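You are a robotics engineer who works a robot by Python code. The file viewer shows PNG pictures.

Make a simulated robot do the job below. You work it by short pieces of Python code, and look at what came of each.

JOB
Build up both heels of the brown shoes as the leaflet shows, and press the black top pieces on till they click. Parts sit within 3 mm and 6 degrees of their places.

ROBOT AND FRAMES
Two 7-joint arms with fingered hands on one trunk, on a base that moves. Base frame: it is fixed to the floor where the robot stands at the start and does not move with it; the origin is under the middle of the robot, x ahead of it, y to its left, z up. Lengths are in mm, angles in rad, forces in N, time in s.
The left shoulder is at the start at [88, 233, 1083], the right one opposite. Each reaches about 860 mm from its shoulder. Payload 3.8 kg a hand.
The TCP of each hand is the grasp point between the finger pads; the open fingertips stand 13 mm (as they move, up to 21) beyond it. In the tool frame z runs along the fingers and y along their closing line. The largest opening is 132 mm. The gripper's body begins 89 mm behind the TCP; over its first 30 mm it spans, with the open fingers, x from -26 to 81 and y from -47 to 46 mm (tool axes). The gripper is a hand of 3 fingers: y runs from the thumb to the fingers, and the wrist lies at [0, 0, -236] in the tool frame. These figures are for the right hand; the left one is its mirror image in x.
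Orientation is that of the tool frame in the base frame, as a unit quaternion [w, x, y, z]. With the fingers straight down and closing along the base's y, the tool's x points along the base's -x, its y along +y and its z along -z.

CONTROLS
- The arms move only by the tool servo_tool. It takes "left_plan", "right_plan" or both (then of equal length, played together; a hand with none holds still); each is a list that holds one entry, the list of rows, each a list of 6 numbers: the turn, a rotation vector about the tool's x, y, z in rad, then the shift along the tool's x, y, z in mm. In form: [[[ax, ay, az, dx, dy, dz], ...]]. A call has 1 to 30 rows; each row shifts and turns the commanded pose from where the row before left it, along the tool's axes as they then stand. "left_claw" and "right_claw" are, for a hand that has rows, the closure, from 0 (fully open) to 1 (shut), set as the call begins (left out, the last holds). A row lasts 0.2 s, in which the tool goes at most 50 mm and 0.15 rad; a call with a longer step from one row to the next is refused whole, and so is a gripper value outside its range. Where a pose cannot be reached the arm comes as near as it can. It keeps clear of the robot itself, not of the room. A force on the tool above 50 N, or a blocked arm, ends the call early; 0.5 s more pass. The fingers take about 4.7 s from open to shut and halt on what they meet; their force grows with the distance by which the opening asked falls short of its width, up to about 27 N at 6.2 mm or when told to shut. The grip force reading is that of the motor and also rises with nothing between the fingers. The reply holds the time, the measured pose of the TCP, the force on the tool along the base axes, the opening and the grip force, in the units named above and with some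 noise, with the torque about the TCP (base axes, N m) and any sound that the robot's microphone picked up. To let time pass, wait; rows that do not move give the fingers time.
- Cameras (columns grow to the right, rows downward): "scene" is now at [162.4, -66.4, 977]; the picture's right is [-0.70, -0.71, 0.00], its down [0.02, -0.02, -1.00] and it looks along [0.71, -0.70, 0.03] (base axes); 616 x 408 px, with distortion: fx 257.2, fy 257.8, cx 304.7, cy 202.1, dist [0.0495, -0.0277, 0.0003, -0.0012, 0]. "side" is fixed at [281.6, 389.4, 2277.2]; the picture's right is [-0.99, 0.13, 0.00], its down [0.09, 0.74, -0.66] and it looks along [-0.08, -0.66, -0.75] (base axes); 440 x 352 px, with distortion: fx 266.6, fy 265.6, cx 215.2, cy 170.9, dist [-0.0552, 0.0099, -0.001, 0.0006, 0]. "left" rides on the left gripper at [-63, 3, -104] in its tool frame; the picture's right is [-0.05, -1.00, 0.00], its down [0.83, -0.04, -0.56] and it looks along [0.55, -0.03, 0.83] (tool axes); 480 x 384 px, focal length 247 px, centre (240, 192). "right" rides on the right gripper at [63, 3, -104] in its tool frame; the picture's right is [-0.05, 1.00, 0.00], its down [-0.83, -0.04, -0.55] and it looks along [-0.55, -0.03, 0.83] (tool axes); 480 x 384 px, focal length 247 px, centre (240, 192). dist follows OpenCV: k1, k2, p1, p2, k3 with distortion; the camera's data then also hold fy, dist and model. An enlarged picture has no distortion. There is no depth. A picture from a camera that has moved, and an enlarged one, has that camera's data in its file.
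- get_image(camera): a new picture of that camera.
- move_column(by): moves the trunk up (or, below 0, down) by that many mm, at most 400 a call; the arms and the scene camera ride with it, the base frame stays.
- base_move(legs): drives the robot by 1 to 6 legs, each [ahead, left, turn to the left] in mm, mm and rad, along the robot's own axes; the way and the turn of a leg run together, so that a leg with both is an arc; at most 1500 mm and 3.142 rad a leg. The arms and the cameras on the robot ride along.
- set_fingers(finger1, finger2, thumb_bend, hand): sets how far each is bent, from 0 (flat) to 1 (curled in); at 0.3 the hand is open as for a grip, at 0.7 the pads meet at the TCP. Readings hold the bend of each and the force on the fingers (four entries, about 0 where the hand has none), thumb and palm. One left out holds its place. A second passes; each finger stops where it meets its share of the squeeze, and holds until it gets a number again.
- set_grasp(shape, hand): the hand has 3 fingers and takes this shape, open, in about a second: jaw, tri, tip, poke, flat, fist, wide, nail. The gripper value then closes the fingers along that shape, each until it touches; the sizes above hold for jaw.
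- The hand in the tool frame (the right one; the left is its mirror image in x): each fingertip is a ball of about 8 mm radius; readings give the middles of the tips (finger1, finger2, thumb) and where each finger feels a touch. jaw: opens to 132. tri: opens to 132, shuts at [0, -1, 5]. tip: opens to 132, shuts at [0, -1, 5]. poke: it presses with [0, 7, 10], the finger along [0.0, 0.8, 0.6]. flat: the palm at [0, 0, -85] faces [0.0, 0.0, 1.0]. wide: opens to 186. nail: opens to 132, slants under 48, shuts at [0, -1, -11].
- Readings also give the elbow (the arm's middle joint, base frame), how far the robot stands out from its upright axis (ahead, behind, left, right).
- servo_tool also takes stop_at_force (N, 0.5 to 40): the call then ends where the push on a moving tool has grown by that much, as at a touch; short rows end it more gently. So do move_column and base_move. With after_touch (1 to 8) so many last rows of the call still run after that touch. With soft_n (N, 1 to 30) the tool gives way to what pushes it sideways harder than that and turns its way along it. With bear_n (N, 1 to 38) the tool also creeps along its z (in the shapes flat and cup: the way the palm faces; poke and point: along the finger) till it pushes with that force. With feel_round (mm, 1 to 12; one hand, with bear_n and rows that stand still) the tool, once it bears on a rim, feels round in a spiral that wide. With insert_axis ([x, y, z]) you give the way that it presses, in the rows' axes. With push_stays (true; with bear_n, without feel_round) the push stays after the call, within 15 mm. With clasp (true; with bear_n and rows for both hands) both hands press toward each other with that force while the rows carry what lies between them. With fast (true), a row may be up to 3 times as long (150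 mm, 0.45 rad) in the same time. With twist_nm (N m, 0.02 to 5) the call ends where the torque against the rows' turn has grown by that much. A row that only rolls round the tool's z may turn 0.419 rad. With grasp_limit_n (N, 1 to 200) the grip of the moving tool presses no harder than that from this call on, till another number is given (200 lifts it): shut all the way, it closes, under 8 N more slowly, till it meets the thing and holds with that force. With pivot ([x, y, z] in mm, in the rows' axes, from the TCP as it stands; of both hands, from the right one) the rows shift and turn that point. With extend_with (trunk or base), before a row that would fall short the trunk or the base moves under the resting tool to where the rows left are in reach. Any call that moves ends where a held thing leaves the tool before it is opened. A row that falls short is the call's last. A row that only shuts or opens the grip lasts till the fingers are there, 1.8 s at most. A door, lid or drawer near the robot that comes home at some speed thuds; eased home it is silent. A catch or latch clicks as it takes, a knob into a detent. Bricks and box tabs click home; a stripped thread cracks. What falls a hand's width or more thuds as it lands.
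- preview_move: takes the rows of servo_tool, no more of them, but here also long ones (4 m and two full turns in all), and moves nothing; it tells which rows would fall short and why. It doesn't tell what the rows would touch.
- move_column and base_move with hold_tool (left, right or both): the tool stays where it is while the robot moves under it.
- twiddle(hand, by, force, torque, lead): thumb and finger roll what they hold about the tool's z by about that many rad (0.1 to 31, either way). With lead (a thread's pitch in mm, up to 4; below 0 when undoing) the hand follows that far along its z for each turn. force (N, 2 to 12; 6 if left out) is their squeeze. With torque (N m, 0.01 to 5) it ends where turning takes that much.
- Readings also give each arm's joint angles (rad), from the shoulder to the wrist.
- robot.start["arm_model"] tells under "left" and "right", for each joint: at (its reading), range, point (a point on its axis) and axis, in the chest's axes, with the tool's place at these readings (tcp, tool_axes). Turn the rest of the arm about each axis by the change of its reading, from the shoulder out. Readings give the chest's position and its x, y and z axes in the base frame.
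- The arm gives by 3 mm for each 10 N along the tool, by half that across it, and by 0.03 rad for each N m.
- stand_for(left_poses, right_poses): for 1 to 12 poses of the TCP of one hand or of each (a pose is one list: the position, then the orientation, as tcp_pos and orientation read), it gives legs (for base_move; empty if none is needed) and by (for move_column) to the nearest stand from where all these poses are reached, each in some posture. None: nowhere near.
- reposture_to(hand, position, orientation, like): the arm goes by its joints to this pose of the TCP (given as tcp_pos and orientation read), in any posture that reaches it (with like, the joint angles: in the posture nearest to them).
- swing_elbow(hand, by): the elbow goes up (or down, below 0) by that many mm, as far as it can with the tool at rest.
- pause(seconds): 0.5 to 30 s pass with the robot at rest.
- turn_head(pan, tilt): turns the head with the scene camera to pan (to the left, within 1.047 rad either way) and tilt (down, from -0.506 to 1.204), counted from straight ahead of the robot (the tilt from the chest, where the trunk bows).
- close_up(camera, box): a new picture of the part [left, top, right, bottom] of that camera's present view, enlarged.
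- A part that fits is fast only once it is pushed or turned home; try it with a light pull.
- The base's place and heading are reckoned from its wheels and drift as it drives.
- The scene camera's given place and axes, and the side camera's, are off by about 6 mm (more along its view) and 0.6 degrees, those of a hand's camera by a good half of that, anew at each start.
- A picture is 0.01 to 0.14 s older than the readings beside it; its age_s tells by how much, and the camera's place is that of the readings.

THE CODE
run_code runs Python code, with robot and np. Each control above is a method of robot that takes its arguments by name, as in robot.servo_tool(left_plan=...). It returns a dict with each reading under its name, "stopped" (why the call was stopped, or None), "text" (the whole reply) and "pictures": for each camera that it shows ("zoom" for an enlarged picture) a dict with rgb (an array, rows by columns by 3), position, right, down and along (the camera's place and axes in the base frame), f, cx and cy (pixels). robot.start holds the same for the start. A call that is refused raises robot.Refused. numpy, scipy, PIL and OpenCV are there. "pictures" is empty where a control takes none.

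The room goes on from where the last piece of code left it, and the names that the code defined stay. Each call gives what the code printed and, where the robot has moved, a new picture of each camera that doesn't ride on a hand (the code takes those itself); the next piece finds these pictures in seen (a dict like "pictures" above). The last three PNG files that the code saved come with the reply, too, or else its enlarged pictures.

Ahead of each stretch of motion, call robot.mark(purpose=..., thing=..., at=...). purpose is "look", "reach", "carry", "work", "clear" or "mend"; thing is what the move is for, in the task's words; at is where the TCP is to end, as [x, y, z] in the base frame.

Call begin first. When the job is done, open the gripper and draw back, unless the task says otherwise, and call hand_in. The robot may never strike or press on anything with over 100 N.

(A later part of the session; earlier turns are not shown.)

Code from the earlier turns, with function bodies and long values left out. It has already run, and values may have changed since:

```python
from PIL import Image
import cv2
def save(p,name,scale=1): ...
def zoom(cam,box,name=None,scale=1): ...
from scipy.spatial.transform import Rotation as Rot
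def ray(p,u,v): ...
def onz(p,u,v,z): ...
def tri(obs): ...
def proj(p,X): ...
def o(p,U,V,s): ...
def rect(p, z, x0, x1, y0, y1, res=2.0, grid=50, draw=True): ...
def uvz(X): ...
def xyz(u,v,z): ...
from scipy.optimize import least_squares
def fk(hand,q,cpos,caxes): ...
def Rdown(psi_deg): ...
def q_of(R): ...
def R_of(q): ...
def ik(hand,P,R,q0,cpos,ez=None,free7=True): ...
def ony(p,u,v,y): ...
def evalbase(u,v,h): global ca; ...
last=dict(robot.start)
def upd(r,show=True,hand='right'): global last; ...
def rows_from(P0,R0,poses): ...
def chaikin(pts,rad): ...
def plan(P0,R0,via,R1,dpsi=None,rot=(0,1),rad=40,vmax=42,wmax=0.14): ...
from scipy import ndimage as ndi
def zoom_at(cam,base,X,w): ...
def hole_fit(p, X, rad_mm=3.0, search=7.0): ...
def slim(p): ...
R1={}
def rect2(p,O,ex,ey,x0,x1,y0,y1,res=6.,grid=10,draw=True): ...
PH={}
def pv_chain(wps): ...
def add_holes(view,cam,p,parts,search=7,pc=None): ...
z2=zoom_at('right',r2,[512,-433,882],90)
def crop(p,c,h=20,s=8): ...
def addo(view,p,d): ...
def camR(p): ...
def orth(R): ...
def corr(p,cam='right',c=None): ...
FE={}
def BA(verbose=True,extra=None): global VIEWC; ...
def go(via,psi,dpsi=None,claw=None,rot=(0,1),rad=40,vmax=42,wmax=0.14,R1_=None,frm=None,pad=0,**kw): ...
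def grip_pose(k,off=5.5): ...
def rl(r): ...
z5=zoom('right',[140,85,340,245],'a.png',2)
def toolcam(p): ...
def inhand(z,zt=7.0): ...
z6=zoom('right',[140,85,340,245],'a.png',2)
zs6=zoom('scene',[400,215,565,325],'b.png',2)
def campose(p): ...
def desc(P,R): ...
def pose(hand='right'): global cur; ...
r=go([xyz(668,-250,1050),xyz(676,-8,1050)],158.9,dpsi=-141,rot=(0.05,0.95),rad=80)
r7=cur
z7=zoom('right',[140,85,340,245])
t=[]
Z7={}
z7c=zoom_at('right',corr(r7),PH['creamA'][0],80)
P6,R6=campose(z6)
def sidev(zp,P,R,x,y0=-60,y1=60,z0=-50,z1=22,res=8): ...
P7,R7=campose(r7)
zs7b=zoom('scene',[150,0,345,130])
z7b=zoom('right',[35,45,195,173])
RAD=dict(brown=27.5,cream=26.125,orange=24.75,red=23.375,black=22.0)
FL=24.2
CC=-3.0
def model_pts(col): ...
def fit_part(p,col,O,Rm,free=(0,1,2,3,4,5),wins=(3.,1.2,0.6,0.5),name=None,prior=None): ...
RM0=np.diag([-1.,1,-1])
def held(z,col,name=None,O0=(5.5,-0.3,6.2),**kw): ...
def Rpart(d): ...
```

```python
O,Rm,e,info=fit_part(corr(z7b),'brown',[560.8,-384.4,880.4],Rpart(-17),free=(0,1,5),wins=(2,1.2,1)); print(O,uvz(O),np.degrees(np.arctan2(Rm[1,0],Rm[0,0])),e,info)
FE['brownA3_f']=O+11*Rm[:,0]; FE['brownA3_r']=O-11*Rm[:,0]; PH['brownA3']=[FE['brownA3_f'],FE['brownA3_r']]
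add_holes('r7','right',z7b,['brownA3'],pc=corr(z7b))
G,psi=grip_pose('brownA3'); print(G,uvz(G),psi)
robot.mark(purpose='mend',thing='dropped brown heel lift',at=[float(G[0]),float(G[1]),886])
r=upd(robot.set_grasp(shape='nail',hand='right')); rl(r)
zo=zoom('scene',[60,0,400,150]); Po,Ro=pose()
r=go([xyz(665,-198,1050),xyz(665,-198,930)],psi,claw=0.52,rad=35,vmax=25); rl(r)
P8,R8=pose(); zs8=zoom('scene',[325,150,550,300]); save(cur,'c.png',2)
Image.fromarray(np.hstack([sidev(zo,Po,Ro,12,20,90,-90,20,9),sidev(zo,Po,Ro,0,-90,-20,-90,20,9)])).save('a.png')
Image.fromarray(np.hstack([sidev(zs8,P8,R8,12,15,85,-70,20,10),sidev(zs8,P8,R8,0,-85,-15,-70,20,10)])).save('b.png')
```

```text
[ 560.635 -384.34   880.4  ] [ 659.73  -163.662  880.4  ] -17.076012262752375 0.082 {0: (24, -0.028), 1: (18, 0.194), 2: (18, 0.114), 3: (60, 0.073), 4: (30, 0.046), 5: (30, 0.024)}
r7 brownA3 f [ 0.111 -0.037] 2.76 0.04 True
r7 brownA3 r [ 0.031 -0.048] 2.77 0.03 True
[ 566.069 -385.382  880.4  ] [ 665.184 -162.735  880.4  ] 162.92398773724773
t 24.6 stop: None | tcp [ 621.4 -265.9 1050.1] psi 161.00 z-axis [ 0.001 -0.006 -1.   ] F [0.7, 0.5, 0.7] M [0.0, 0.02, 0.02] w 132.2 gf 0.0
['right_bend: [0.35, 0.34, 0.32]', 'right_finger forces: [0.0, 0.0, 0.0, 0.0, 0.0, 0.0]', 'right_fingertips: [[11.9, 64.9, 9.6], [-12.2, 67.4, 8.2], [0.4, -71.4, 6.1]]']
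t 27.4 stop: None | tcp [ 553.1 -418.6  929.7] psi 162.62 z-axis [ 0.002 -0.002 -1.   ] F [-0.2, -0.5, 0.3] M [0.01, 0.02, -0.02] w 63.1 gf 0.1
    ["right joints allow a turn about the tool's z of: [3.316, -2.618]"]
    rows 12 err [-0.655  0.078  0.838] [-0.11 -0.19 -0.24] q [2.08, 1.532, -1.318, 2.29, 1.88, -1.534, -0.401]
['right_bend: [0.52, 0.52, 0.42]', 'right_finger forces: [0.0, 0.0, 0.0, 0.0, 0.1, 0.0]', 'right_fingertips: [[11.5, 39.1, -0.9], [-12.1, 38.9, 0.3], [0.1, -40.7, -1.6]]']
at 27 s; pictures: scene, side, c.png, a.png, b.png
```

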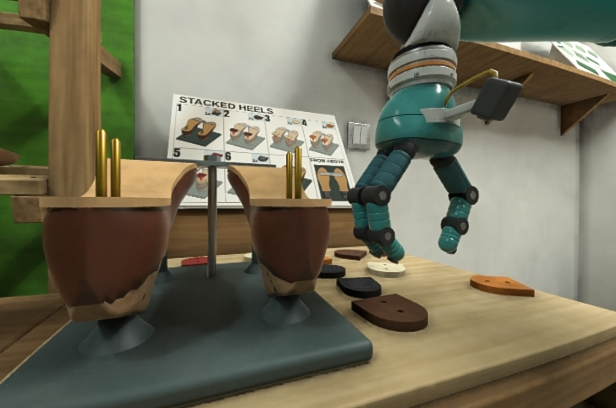

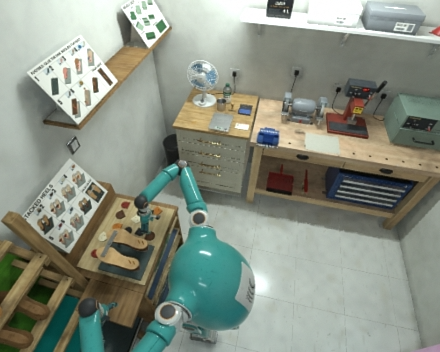

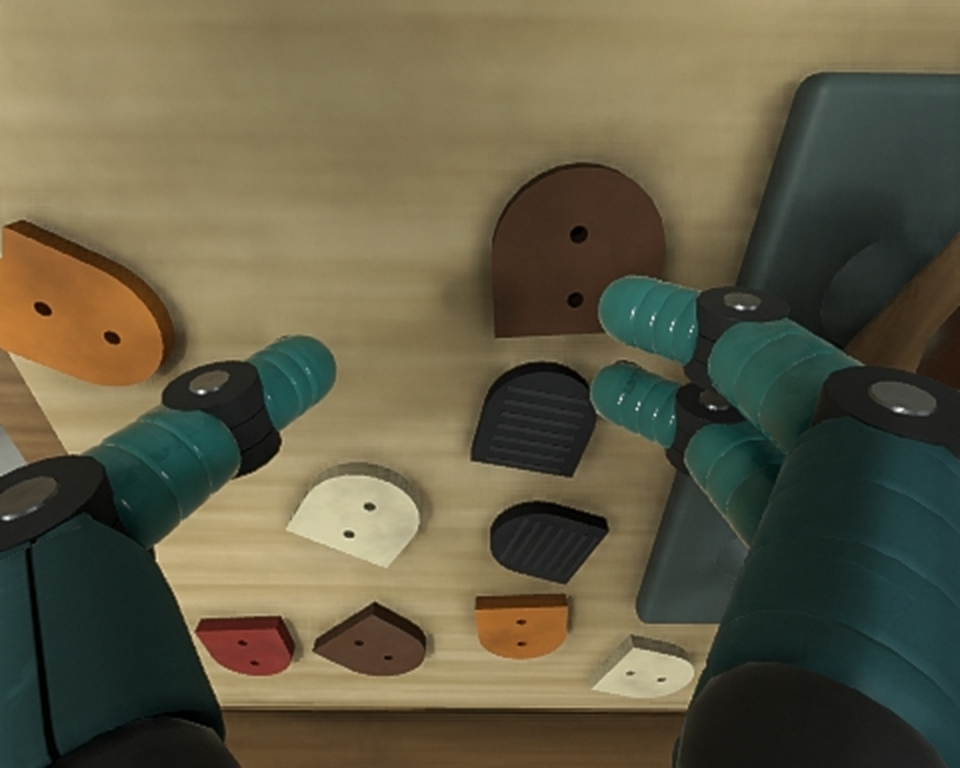

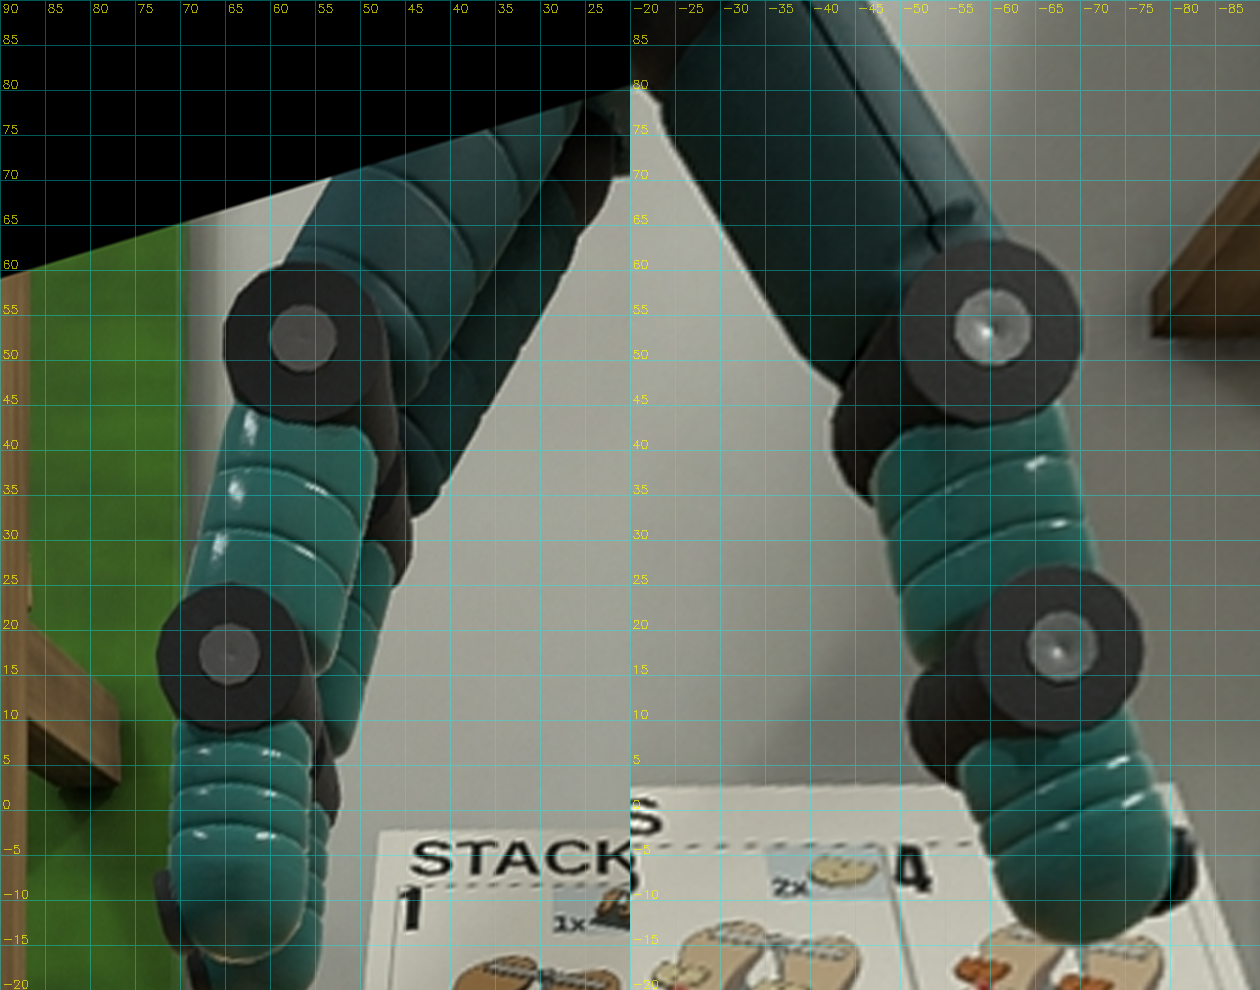

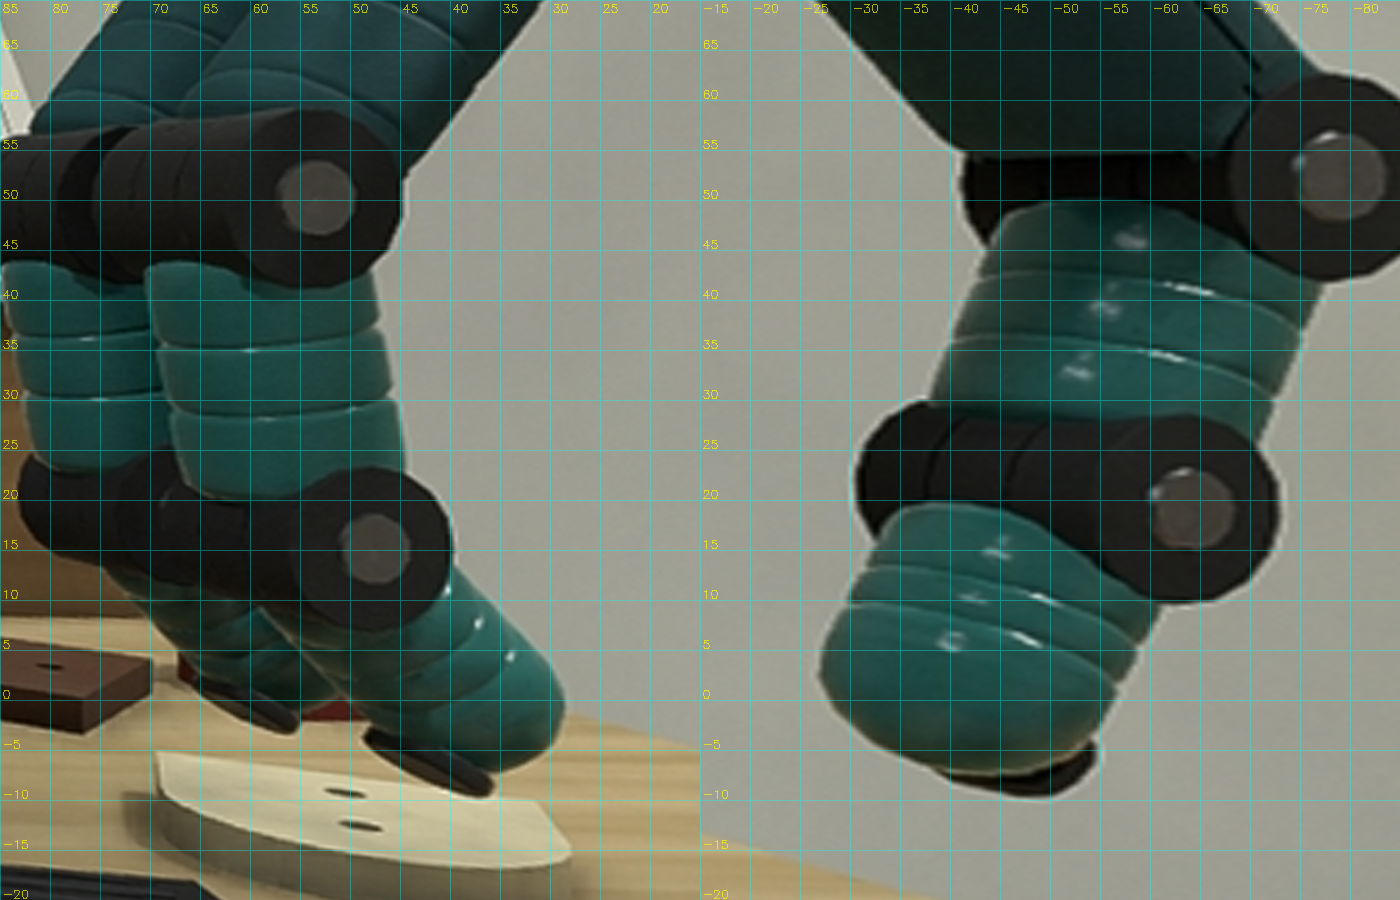

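```python
r8=cur
for k in ('brownA3','orangeA','creamA','brownB','redA','orangeB','creamB'):
    z=zoom_at('right',corr(r8),(FE[k+'_f']+FE[k+'_r'])/2,80); PH[k]=[FE[k+'_f'],FE[k+'_r']]; add_holes('r8','right',z,[k],pc=corr(z),search=3)
z8k=zoom('right',[190,172,345,296])
r=upd(robot.set_fingers(finger1=0.5,finger2=0.5,thumb_bend=0.5,hand='right')); rl(r)
P8,R8=pose(); zs9=zoom('scene',[325,150,550,300]); save(cur,'c.png',2)
Image.fromarray(np.hstack([sidev(zs9,P8,R8,12,15,85,-65,25,10),sidev(zs9,P8,R8,0,-85,-15,-65,25,10)])).save('b.png')
```

```text
r8 brownA3 f [0.567 0.692] 2.83 0.01 True
r8 brownA3 r [0.441 0.713] 2.83 0.01 True
r8 orangeA f [ 0.114 -0.486] 2.84 0.01 True
r8 orangeA r [ 0.256 -0.357] 2.84 0.01 True
r8 creamA f [ 0.902 -0.026] 2.83 0.02 True
r8 creamA r [0.775 0.133] 2.83 0.02 True
r8 brownB f [ 1.378 -0.039] 2.82 0.02 True
r8 brownB r [ 1.547 -0.021] 2.83 0.03 True
r8 redA f [ 1.452 -0.543] 2.83 0.03 True
r8 redA r [ 1.677 -0.616] 2.82 0.03 True
r8 orangeB f [1.21  0.543] 2.81 0.03 True
r8 orangeB r [1.424 0.556] 2.83 0.03 True
r8 creamB f [1.514 0.924] 2.82 0.03 True
r8 creamB r [1.506 1.007] 2.81 0.03 True
t 28.6 stop: None | tcp [ 552.9 -418.7  929.9] psi 162.62 z-axis [-0.    -0.002 -1.   ] F [0.6, -0.6, 0.4] M [0.01, 0.01, 0.02] w 67.7 gf 0.1
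['right_shape: fingers', 'right_bend: [0.51, 0.5, 0.5]', 'right_finger forces: [0.1, 0.1, 0.1, 0.0, 0.0, 0.1]', 'right_fingertips: [[11.6, 40.5, 4.8], [-11.9, 40.6, 5.1], [-0.9, -42.4, 4.3]]']
at 29 s; pictures: scene, side, c.png, b.png
```

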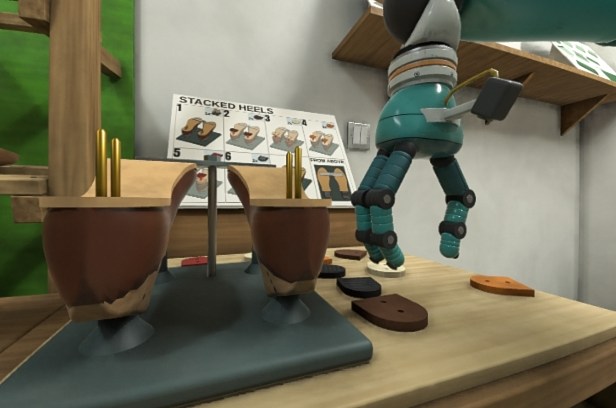

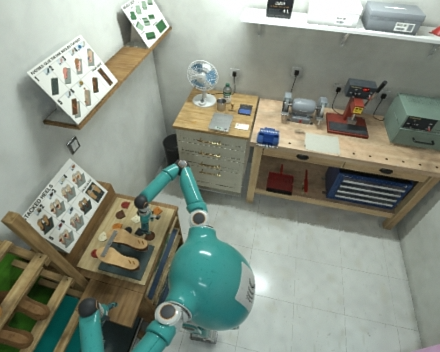

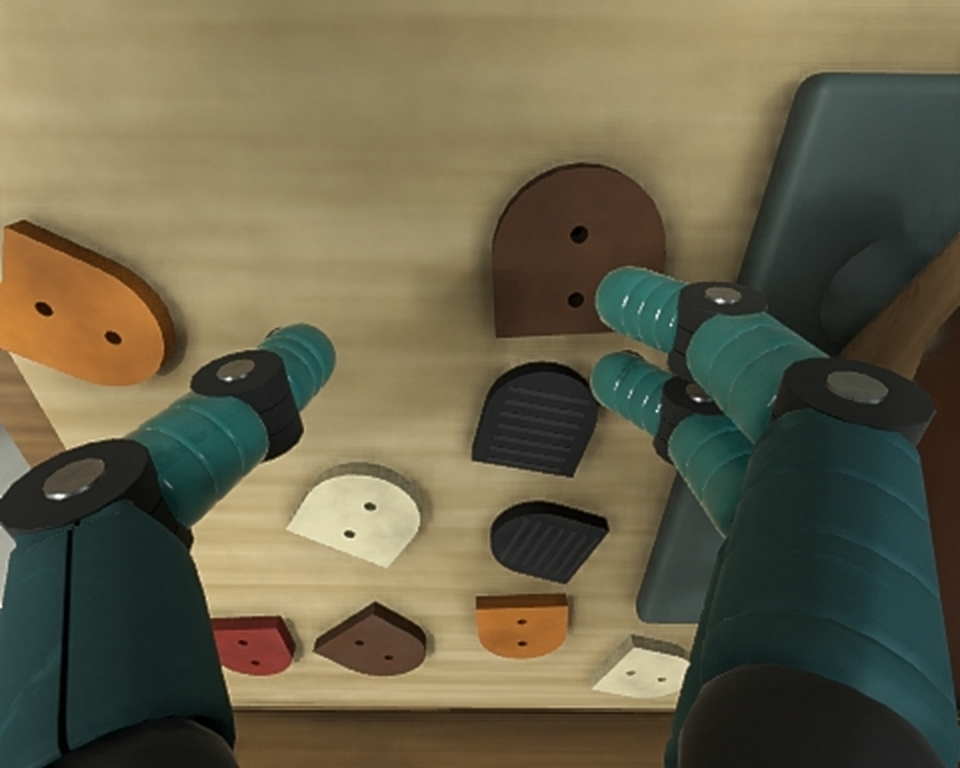

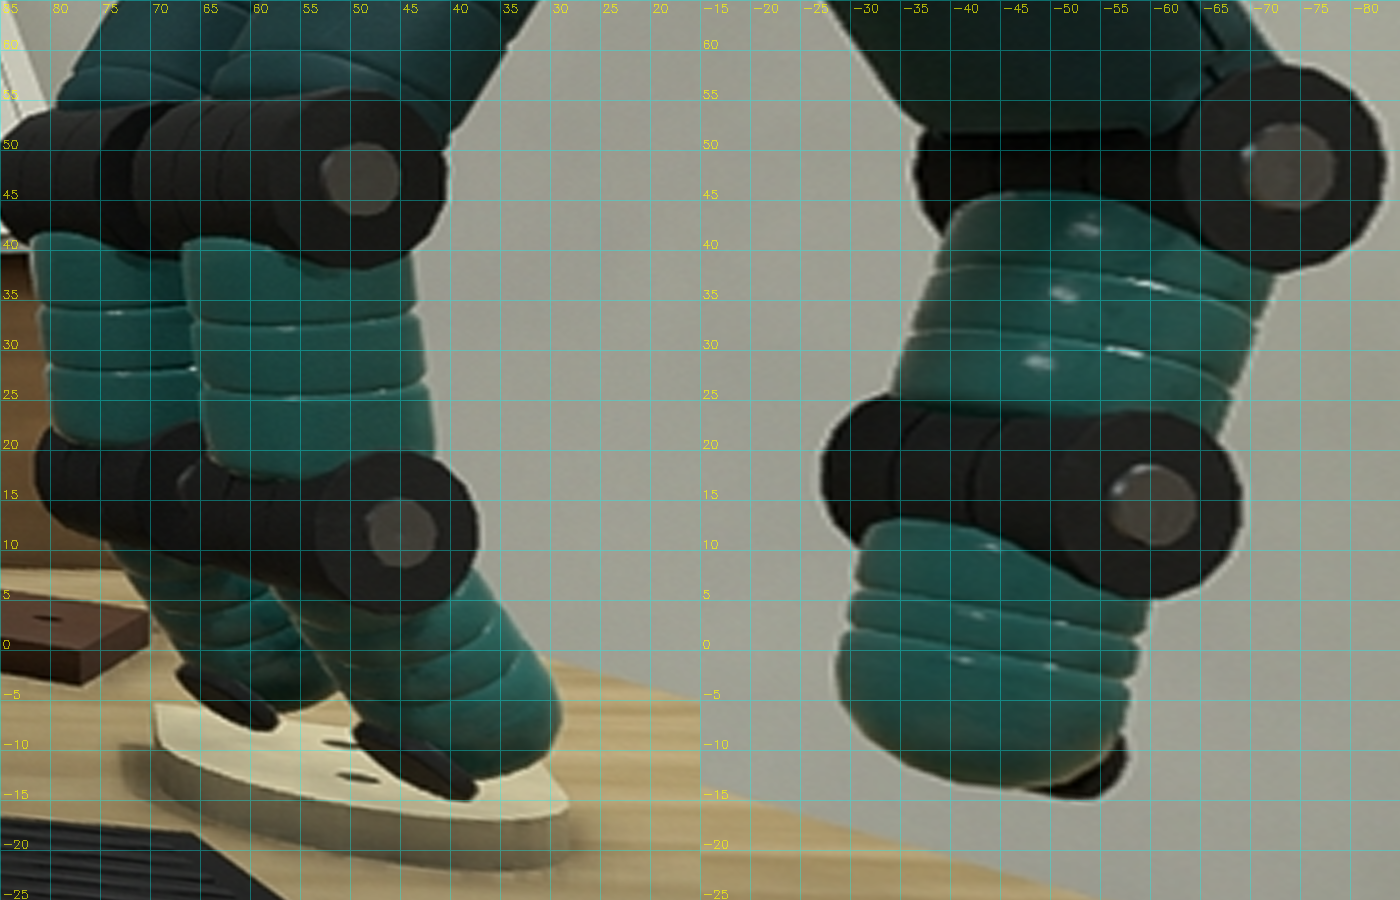

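```python
r=upd(robot.set_fingers(finger1=0.0,finger2=0.0,thumb_bend=0.0,hand='right')); rl(r)
P8,R8=pose(); zs9=zoom('scene',[325,150,550,300]); save(cur,'c.png',2)
Image.fromarray(np.hstack([sidev(zs9,P8,R8,12,5,75,-60,30,10),sidev(zs9,P8,R8,0,-75,-5,-60,30,10)])).save('b.png')
```

```text
t 29.9 stop: None | tcp [ 552.9 -418.7  929.9] psi 162.62 z-axis [-0.    -0.002 -1.   ] F [0.1, -0.7, 0.5] M [0.0, -0.01, -0.01] w 130.2 gf 0.1
['right_shape: fingers', 'right_bend: [0.31, 0.3, 0.36]', 'right_finger forces: [0.0, 0.1, 0.0, 0.0, 0.0, 0.0]', 'right_fingertips: [[12.1, 73.7, -0.5], [-11.9, 74.1, 0.9], [0.3, -70.6, 1.1]]']
at 30 s; pictures: scene, side, c.png, b.png
```

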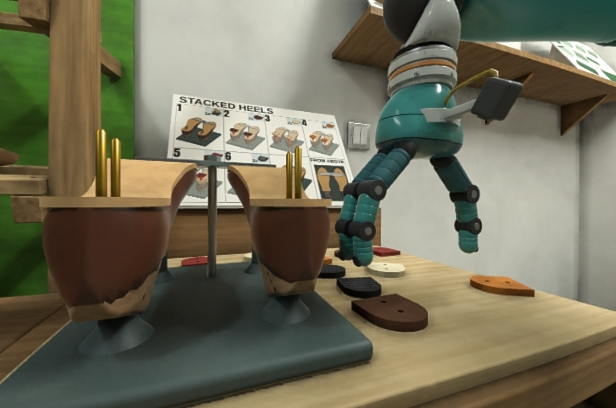

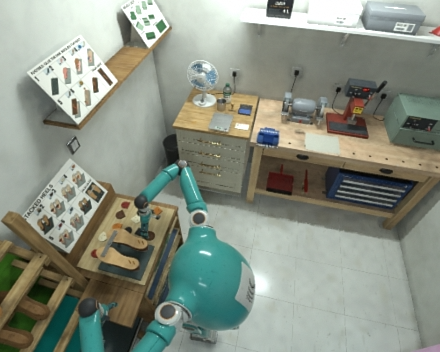

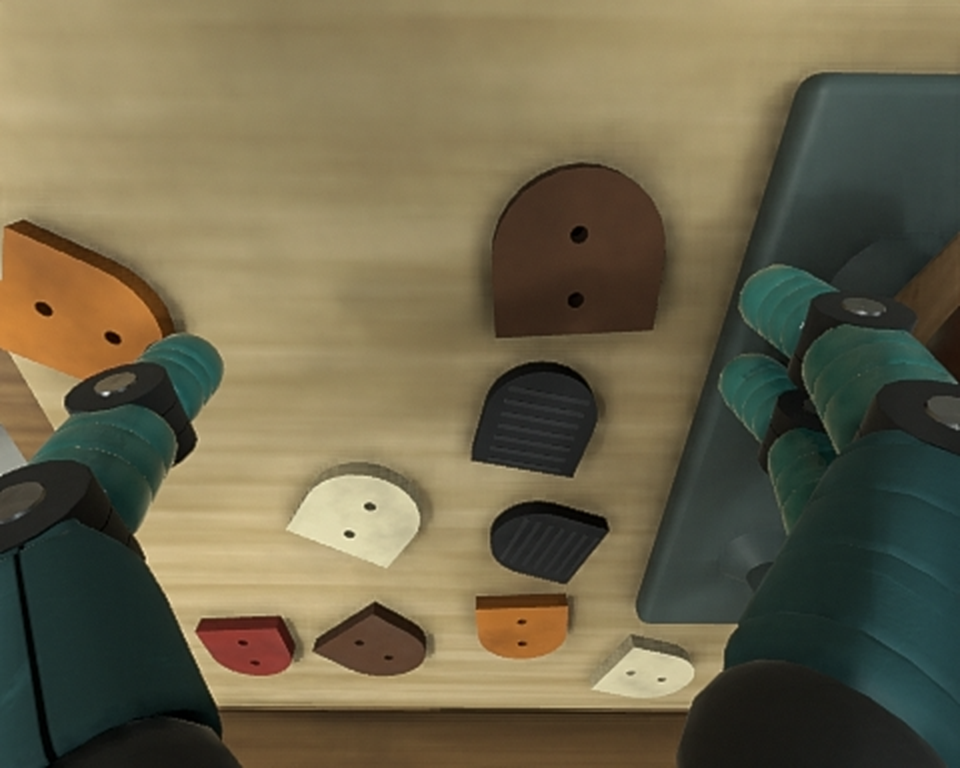

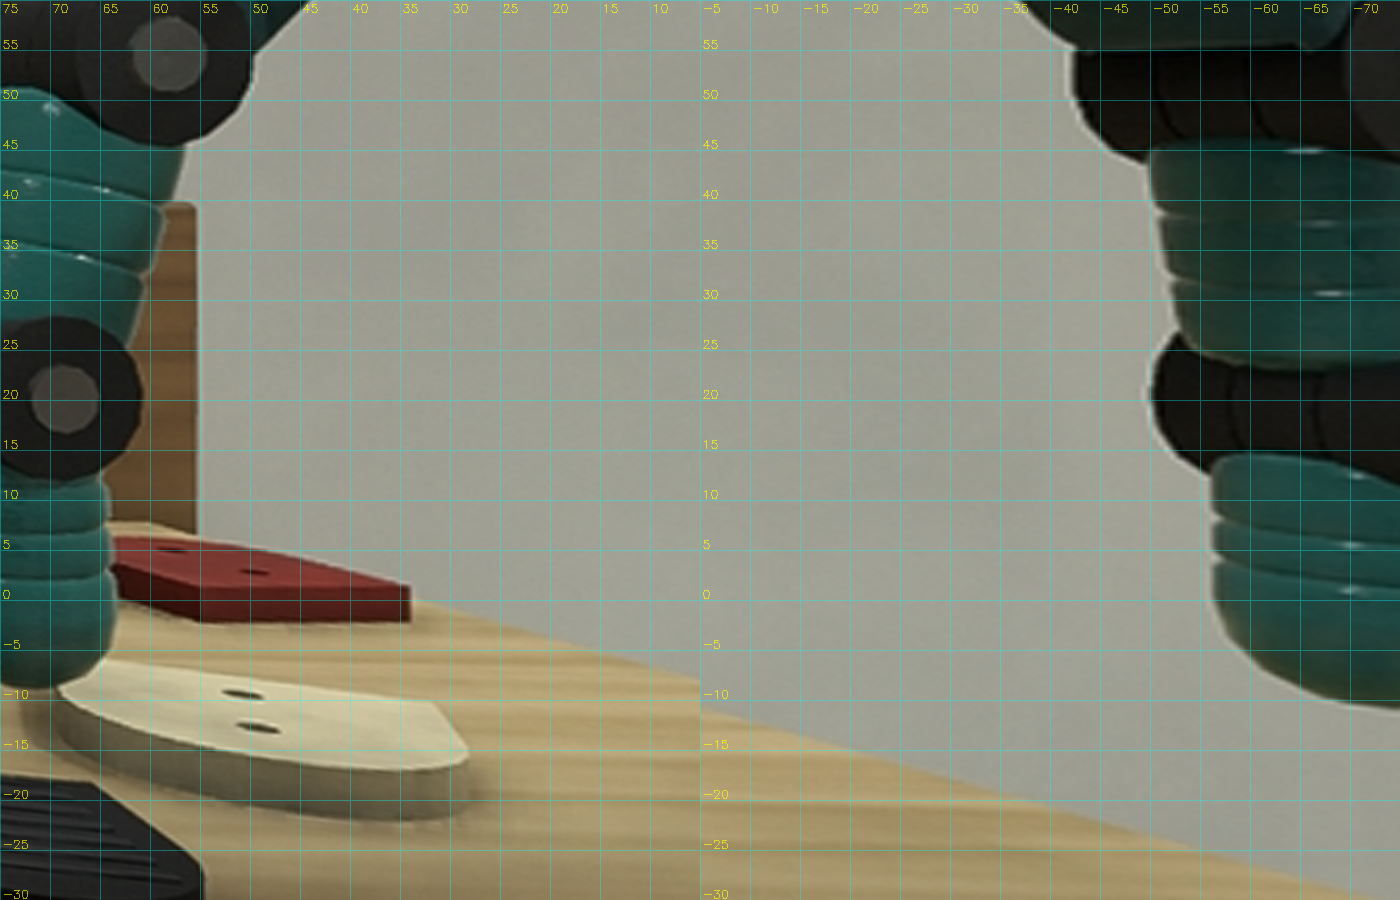

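```python
P8,R8=pose(); save(cur,'c.png',2); zoom('scene',[260,120,560,320],'b.png',2); print(r['text'][-700:])
```

```text
ight_mean force: [0.19, 0.16, 0.15]
right_moment: [0.0, -0.01, -0.01]
right_grip_width: 130.2
right_gripper_force: 0.1
right_shape: fingers
right_bend: [0.31, 0.3, 0.36]
right_finger forces: [0.0, 0.1, 0.0, 0.0, 0.0, 0.0]
right_fingertips: [[12.1, 73.7, -0.5], [-11.9, 74.1, 0.9], [0.3, -70.6, 1.1]]
right_joint angles: [2.08, 1.532, -1.318, 2.292, 1.88, -1.534, -0.401]
right_elbow: [339.9, -624.0, 1170.3]
trunk travel left (down, up): [-373.0, 108.0]
robot x, y, heading: [267.9, -73.2, -0.366]
stands out: [448.0, 280.0, 602.0, 562.0]
chest position: [309.2, -88.7, 1072.3]
chest axes: [[0.8337, -0.3159, -0.453], [0.3543, 0.9351, 0.0], [0.4236, -0.1605, 0.8915]]
head pan, tilt: [-0.351, -0.002]
at 30 s; pictures: c.png, b.png
```

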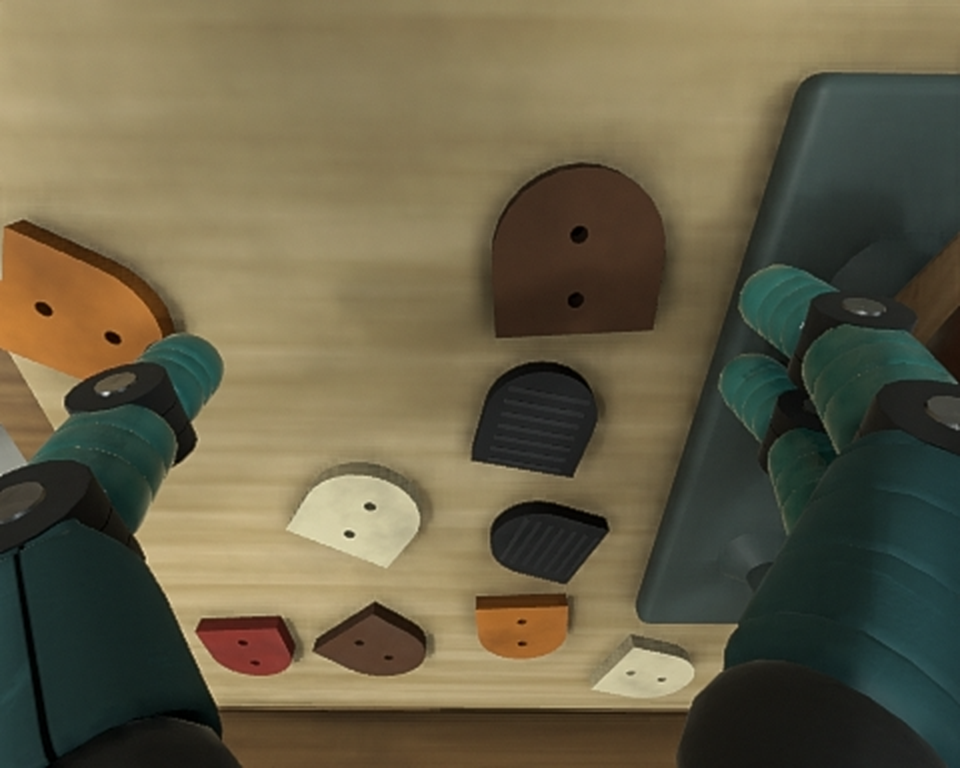

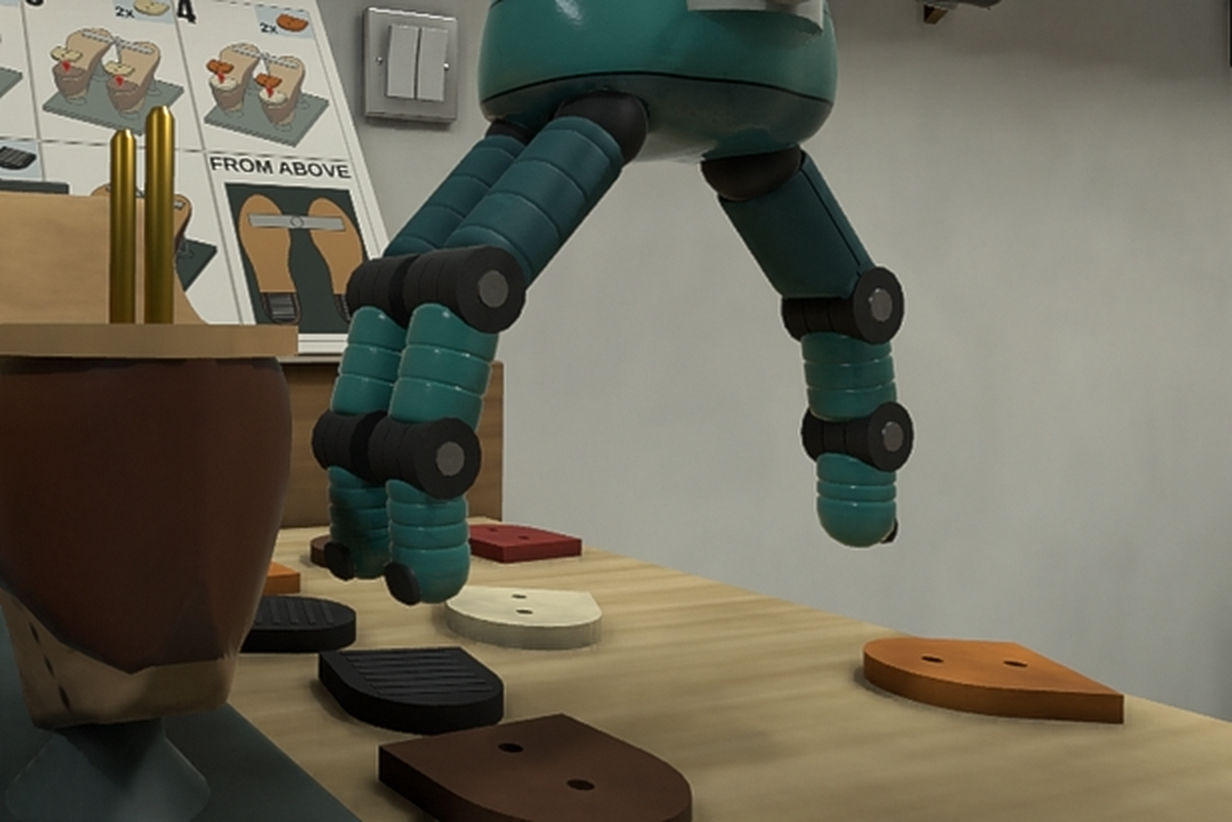

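```python
r=upd(robot.set_grasp(shape='flat',hand='right')); rl(r)
P8,R8=pose(); zs9=zoom('scene',[260,120,560,320],'a.png',2); save(cur,'c.png',2)
Image.fromarray(np.hstack([sidev(zs9,P8,R8,12,5,75,-60,30,10),sidev(zs9,P8,R8,0,-75,-5,-60,30,10)])).save('b.png')
```

```text
t 30.8 stop: None | tcp [ 552.9 -418.7  929.9] psi 162.62 z-axis [-0.    -0.002 -1.   ] F [0.0, 1.6, -0.7] M [0.02, -0.01, -0.04] w 0.1 gf 0.0
['right_bend: [0.57, 0.55, 0.16]', 'right_finger forces: [0.1, 0.0, 0.1, 0.0, 0.1, 0.0]', 'right_fingertips: [[11.8, 22.9, 15.7], [-11.9, 24.4, 17.1], [0.0, 20.8, 1.9]]']
at 31 s; pictures: scene, side, a.png, c.png, b.png
```

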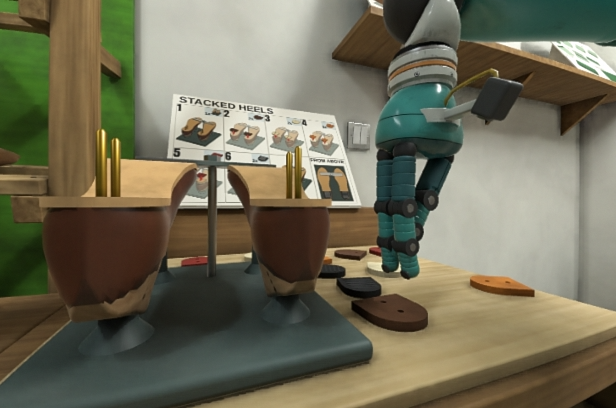

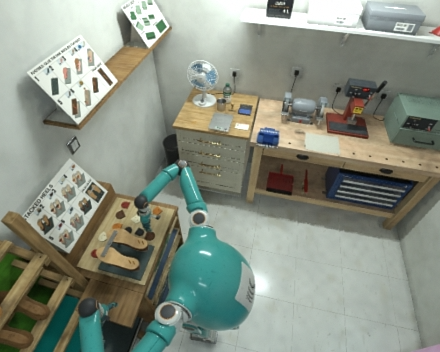

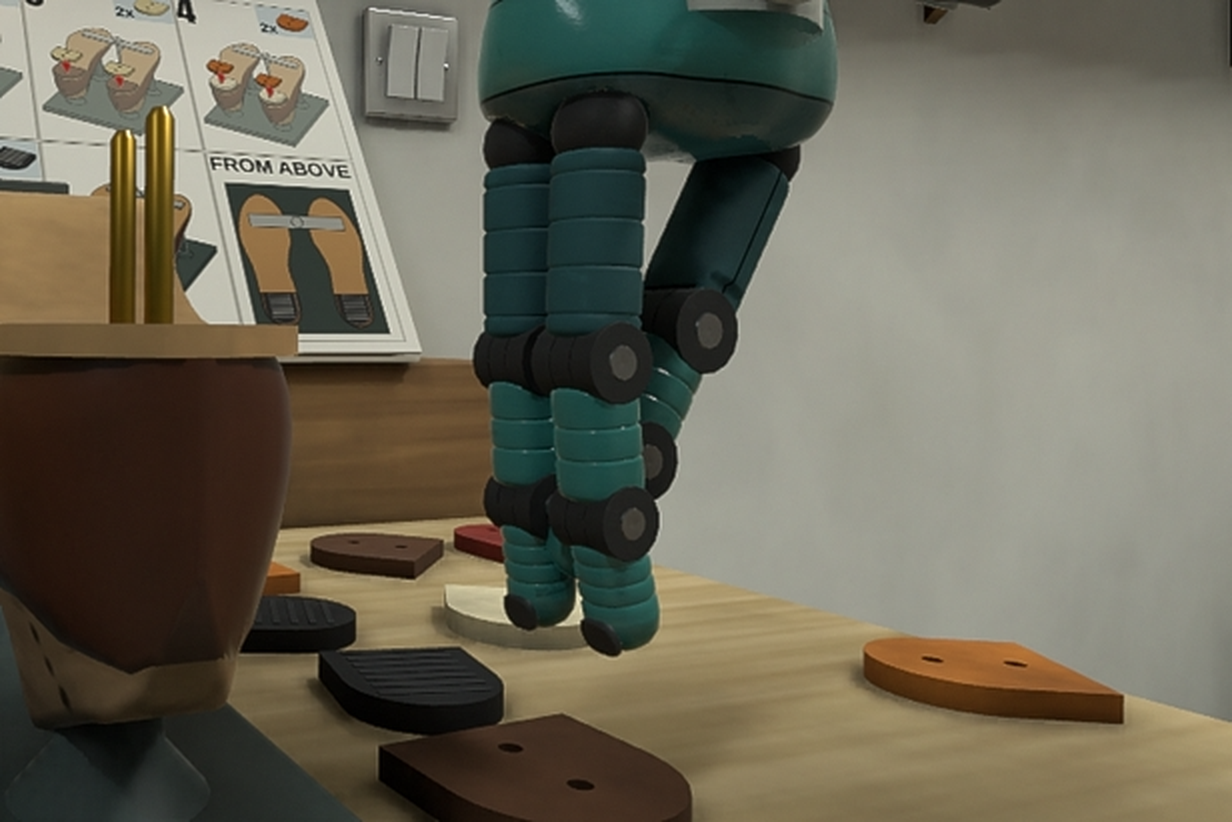

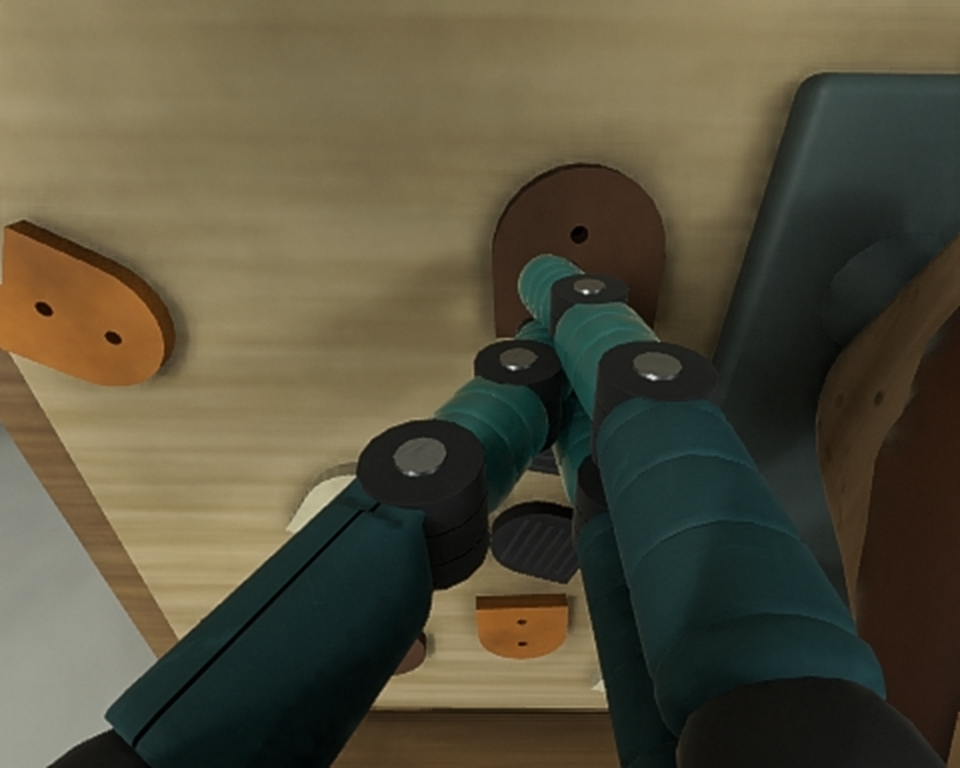

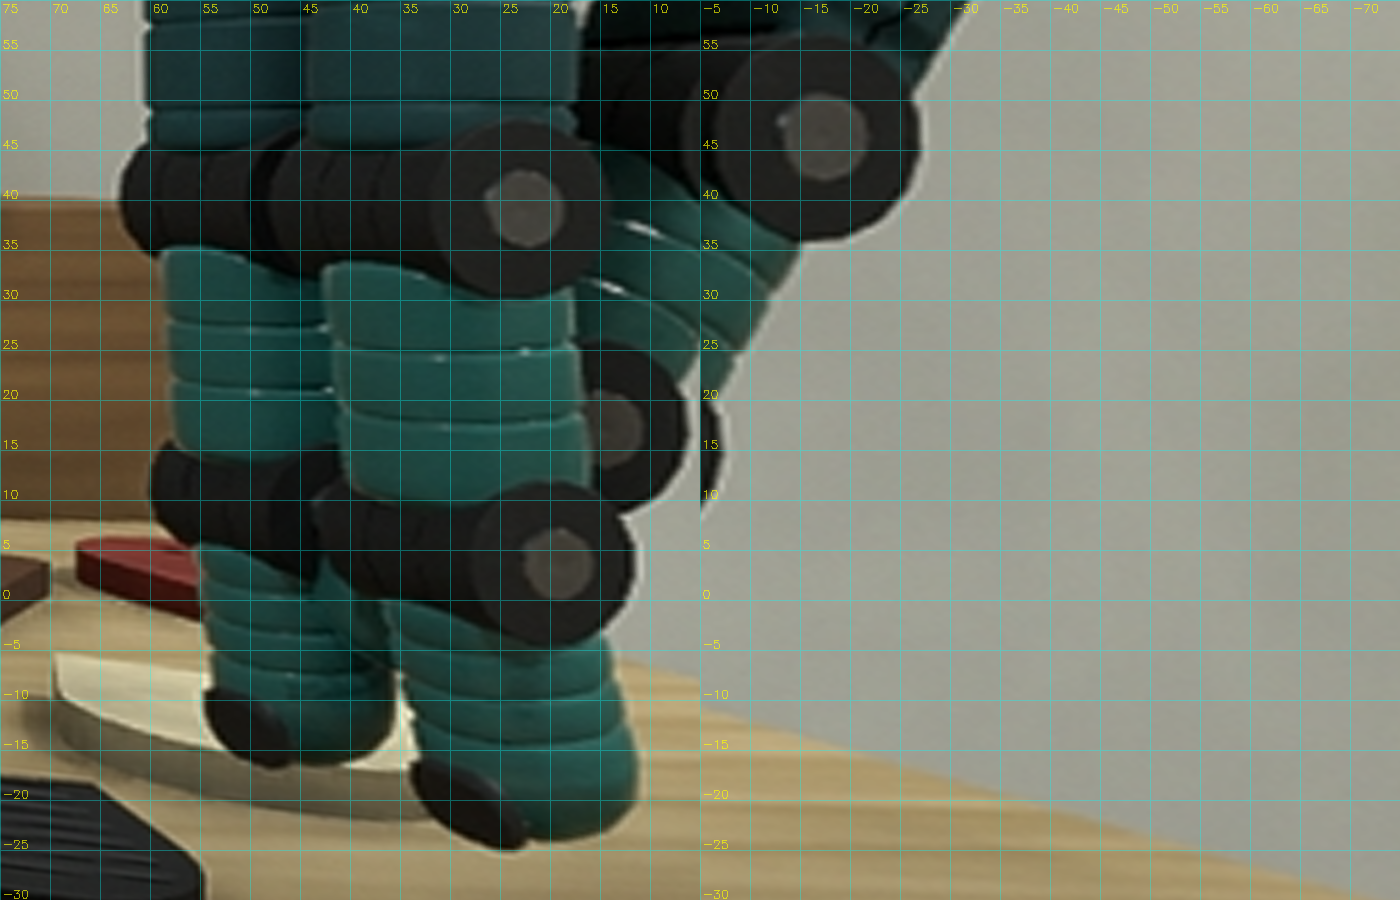

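```python
BA(False); G,psi=grip_pose('brownA3'); print(G,uvz(G),psi,{k:v.round(2)[3:] for k,v in VIEWC.items()})
r=upd(robot.set_grasp(shape='nail',hand='right')); rl(r)
Y=Rdown(psi)[:,1]; G1=G-5*Y
P0,R0=pose()
ps_=plan(P0,R0,[[*(G-25*Y)[:2],912]],Rdown(psi),vmax=3.2); ps_+=plan(*ps_[-1],[[*G1[:2],904],[*G1[:2],898]],Rdown(psi),vmax=7,rad=6)
r=upd(robot.servo_tool(right_plan=[rows_from(P0,R0,ps_)],right_claw=0.44)); rl(r); print(len(ps_))
P,R=pose(); print(desc(P,R),G1); save(cur,'c.png',2); zoom('scene',[260,150,560,350],'a.png',2)
```

```text
rms 0.3 cost 22.7 zt 880.39+-0.40 odo [-3.045 -0.217  0.006]
right [ 6.215 -1.986 -0.236] [4.043 1.719 1.161] +- [0.733 0.969 1.29 ] [0.218 0.317 0.43 ]
scene [-6.445 -2.925 -6.05 ] [-1.186 -1.466  1.137] +- [0.651 1.531 0.757] [0.473 0.489 0.392]
  pegL_f [ 633.81 -185.86 1013.97] [0.39 0.29 0.44]
  pegL_r [ 613.28 -177.95 1013.96] [0.39 0.28 0.44]
  pegR_f [ 593.64 -290.39 1013.98] [0.24 0.2  0.43]
  pegR_r [ 573.1  -282.49 1013.98] [0.25 0.2  0.43]
[ 566.393 -385.144  880.395] [ 665.405 -162.399  880.395] 162.88335173866113 {'r0': array([0.05, 0.02, 0.27]), 'r1': array([ 0.01,  0.06, -0.47]), 'r2': array([ 0.49, -0.  ,  0.24]), 'r3': array([-0.34,  0.04,  0.01]), 'r4': array([-0.09, -0.04,  0.22]), 'r7': array([-0.02,  0.11,  0.03]), 'r8': array([-0.01, -0.18, -0.49]), 's0': array([-0.04, -0.02,  0.1 ]), 's2': array([ 0.04,  0.02, -0.1 ])}
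t 31.7 stop: None | tcp [ 552.9 -418.7  929.9] psi 162.62 z-axis [-0.    -0.002 -1.   ] F [-0.5, -0.3, -0.9] M [-0.03, 0.03, 0.0] w 125.0 gf 0.1
['right_bend: [0.31, 0.33, 0.33]', 'right_finger forces: [0.1, 0.0, 0.0, 0.1, 0.0, 0.1]', 'right_fingertips: [[12.1, 70.2, 8.1], [-12.0, 64.5, 10.9], [0.1, -72.2, 5.5]]']
t 35.0 stop: None | tcp [ 565.7 -390.5  898.4] psi 162.86 z-axis [-0.004 -0.001 -1.   ] F [-1.0, -0.1, 0.1] M [0.0, 0.0, -0.02] w 73.6 gf 0.0
    ["right joints allow a turn about the tool's z of: [3.316, -2.618]"]
['right_bend: [0.48, 0.48, 0.48]', 'right_finger forces: [0.0, 0.0, 0.0, 0.0, 0.0, 0.1]', 'right_fingertips: [[11.9, 43.3, 4.9], [-11.7, 44.7, 4.7], [-0.1, -46.5, 4.1]]']
13
[ 564.57 -390.03  896.95] psi 162.88 z [-4.4 -0.7] [ 564.921 -389.923  880.395]
at 35 s; pictures: scene, side, c.png, a.png
```

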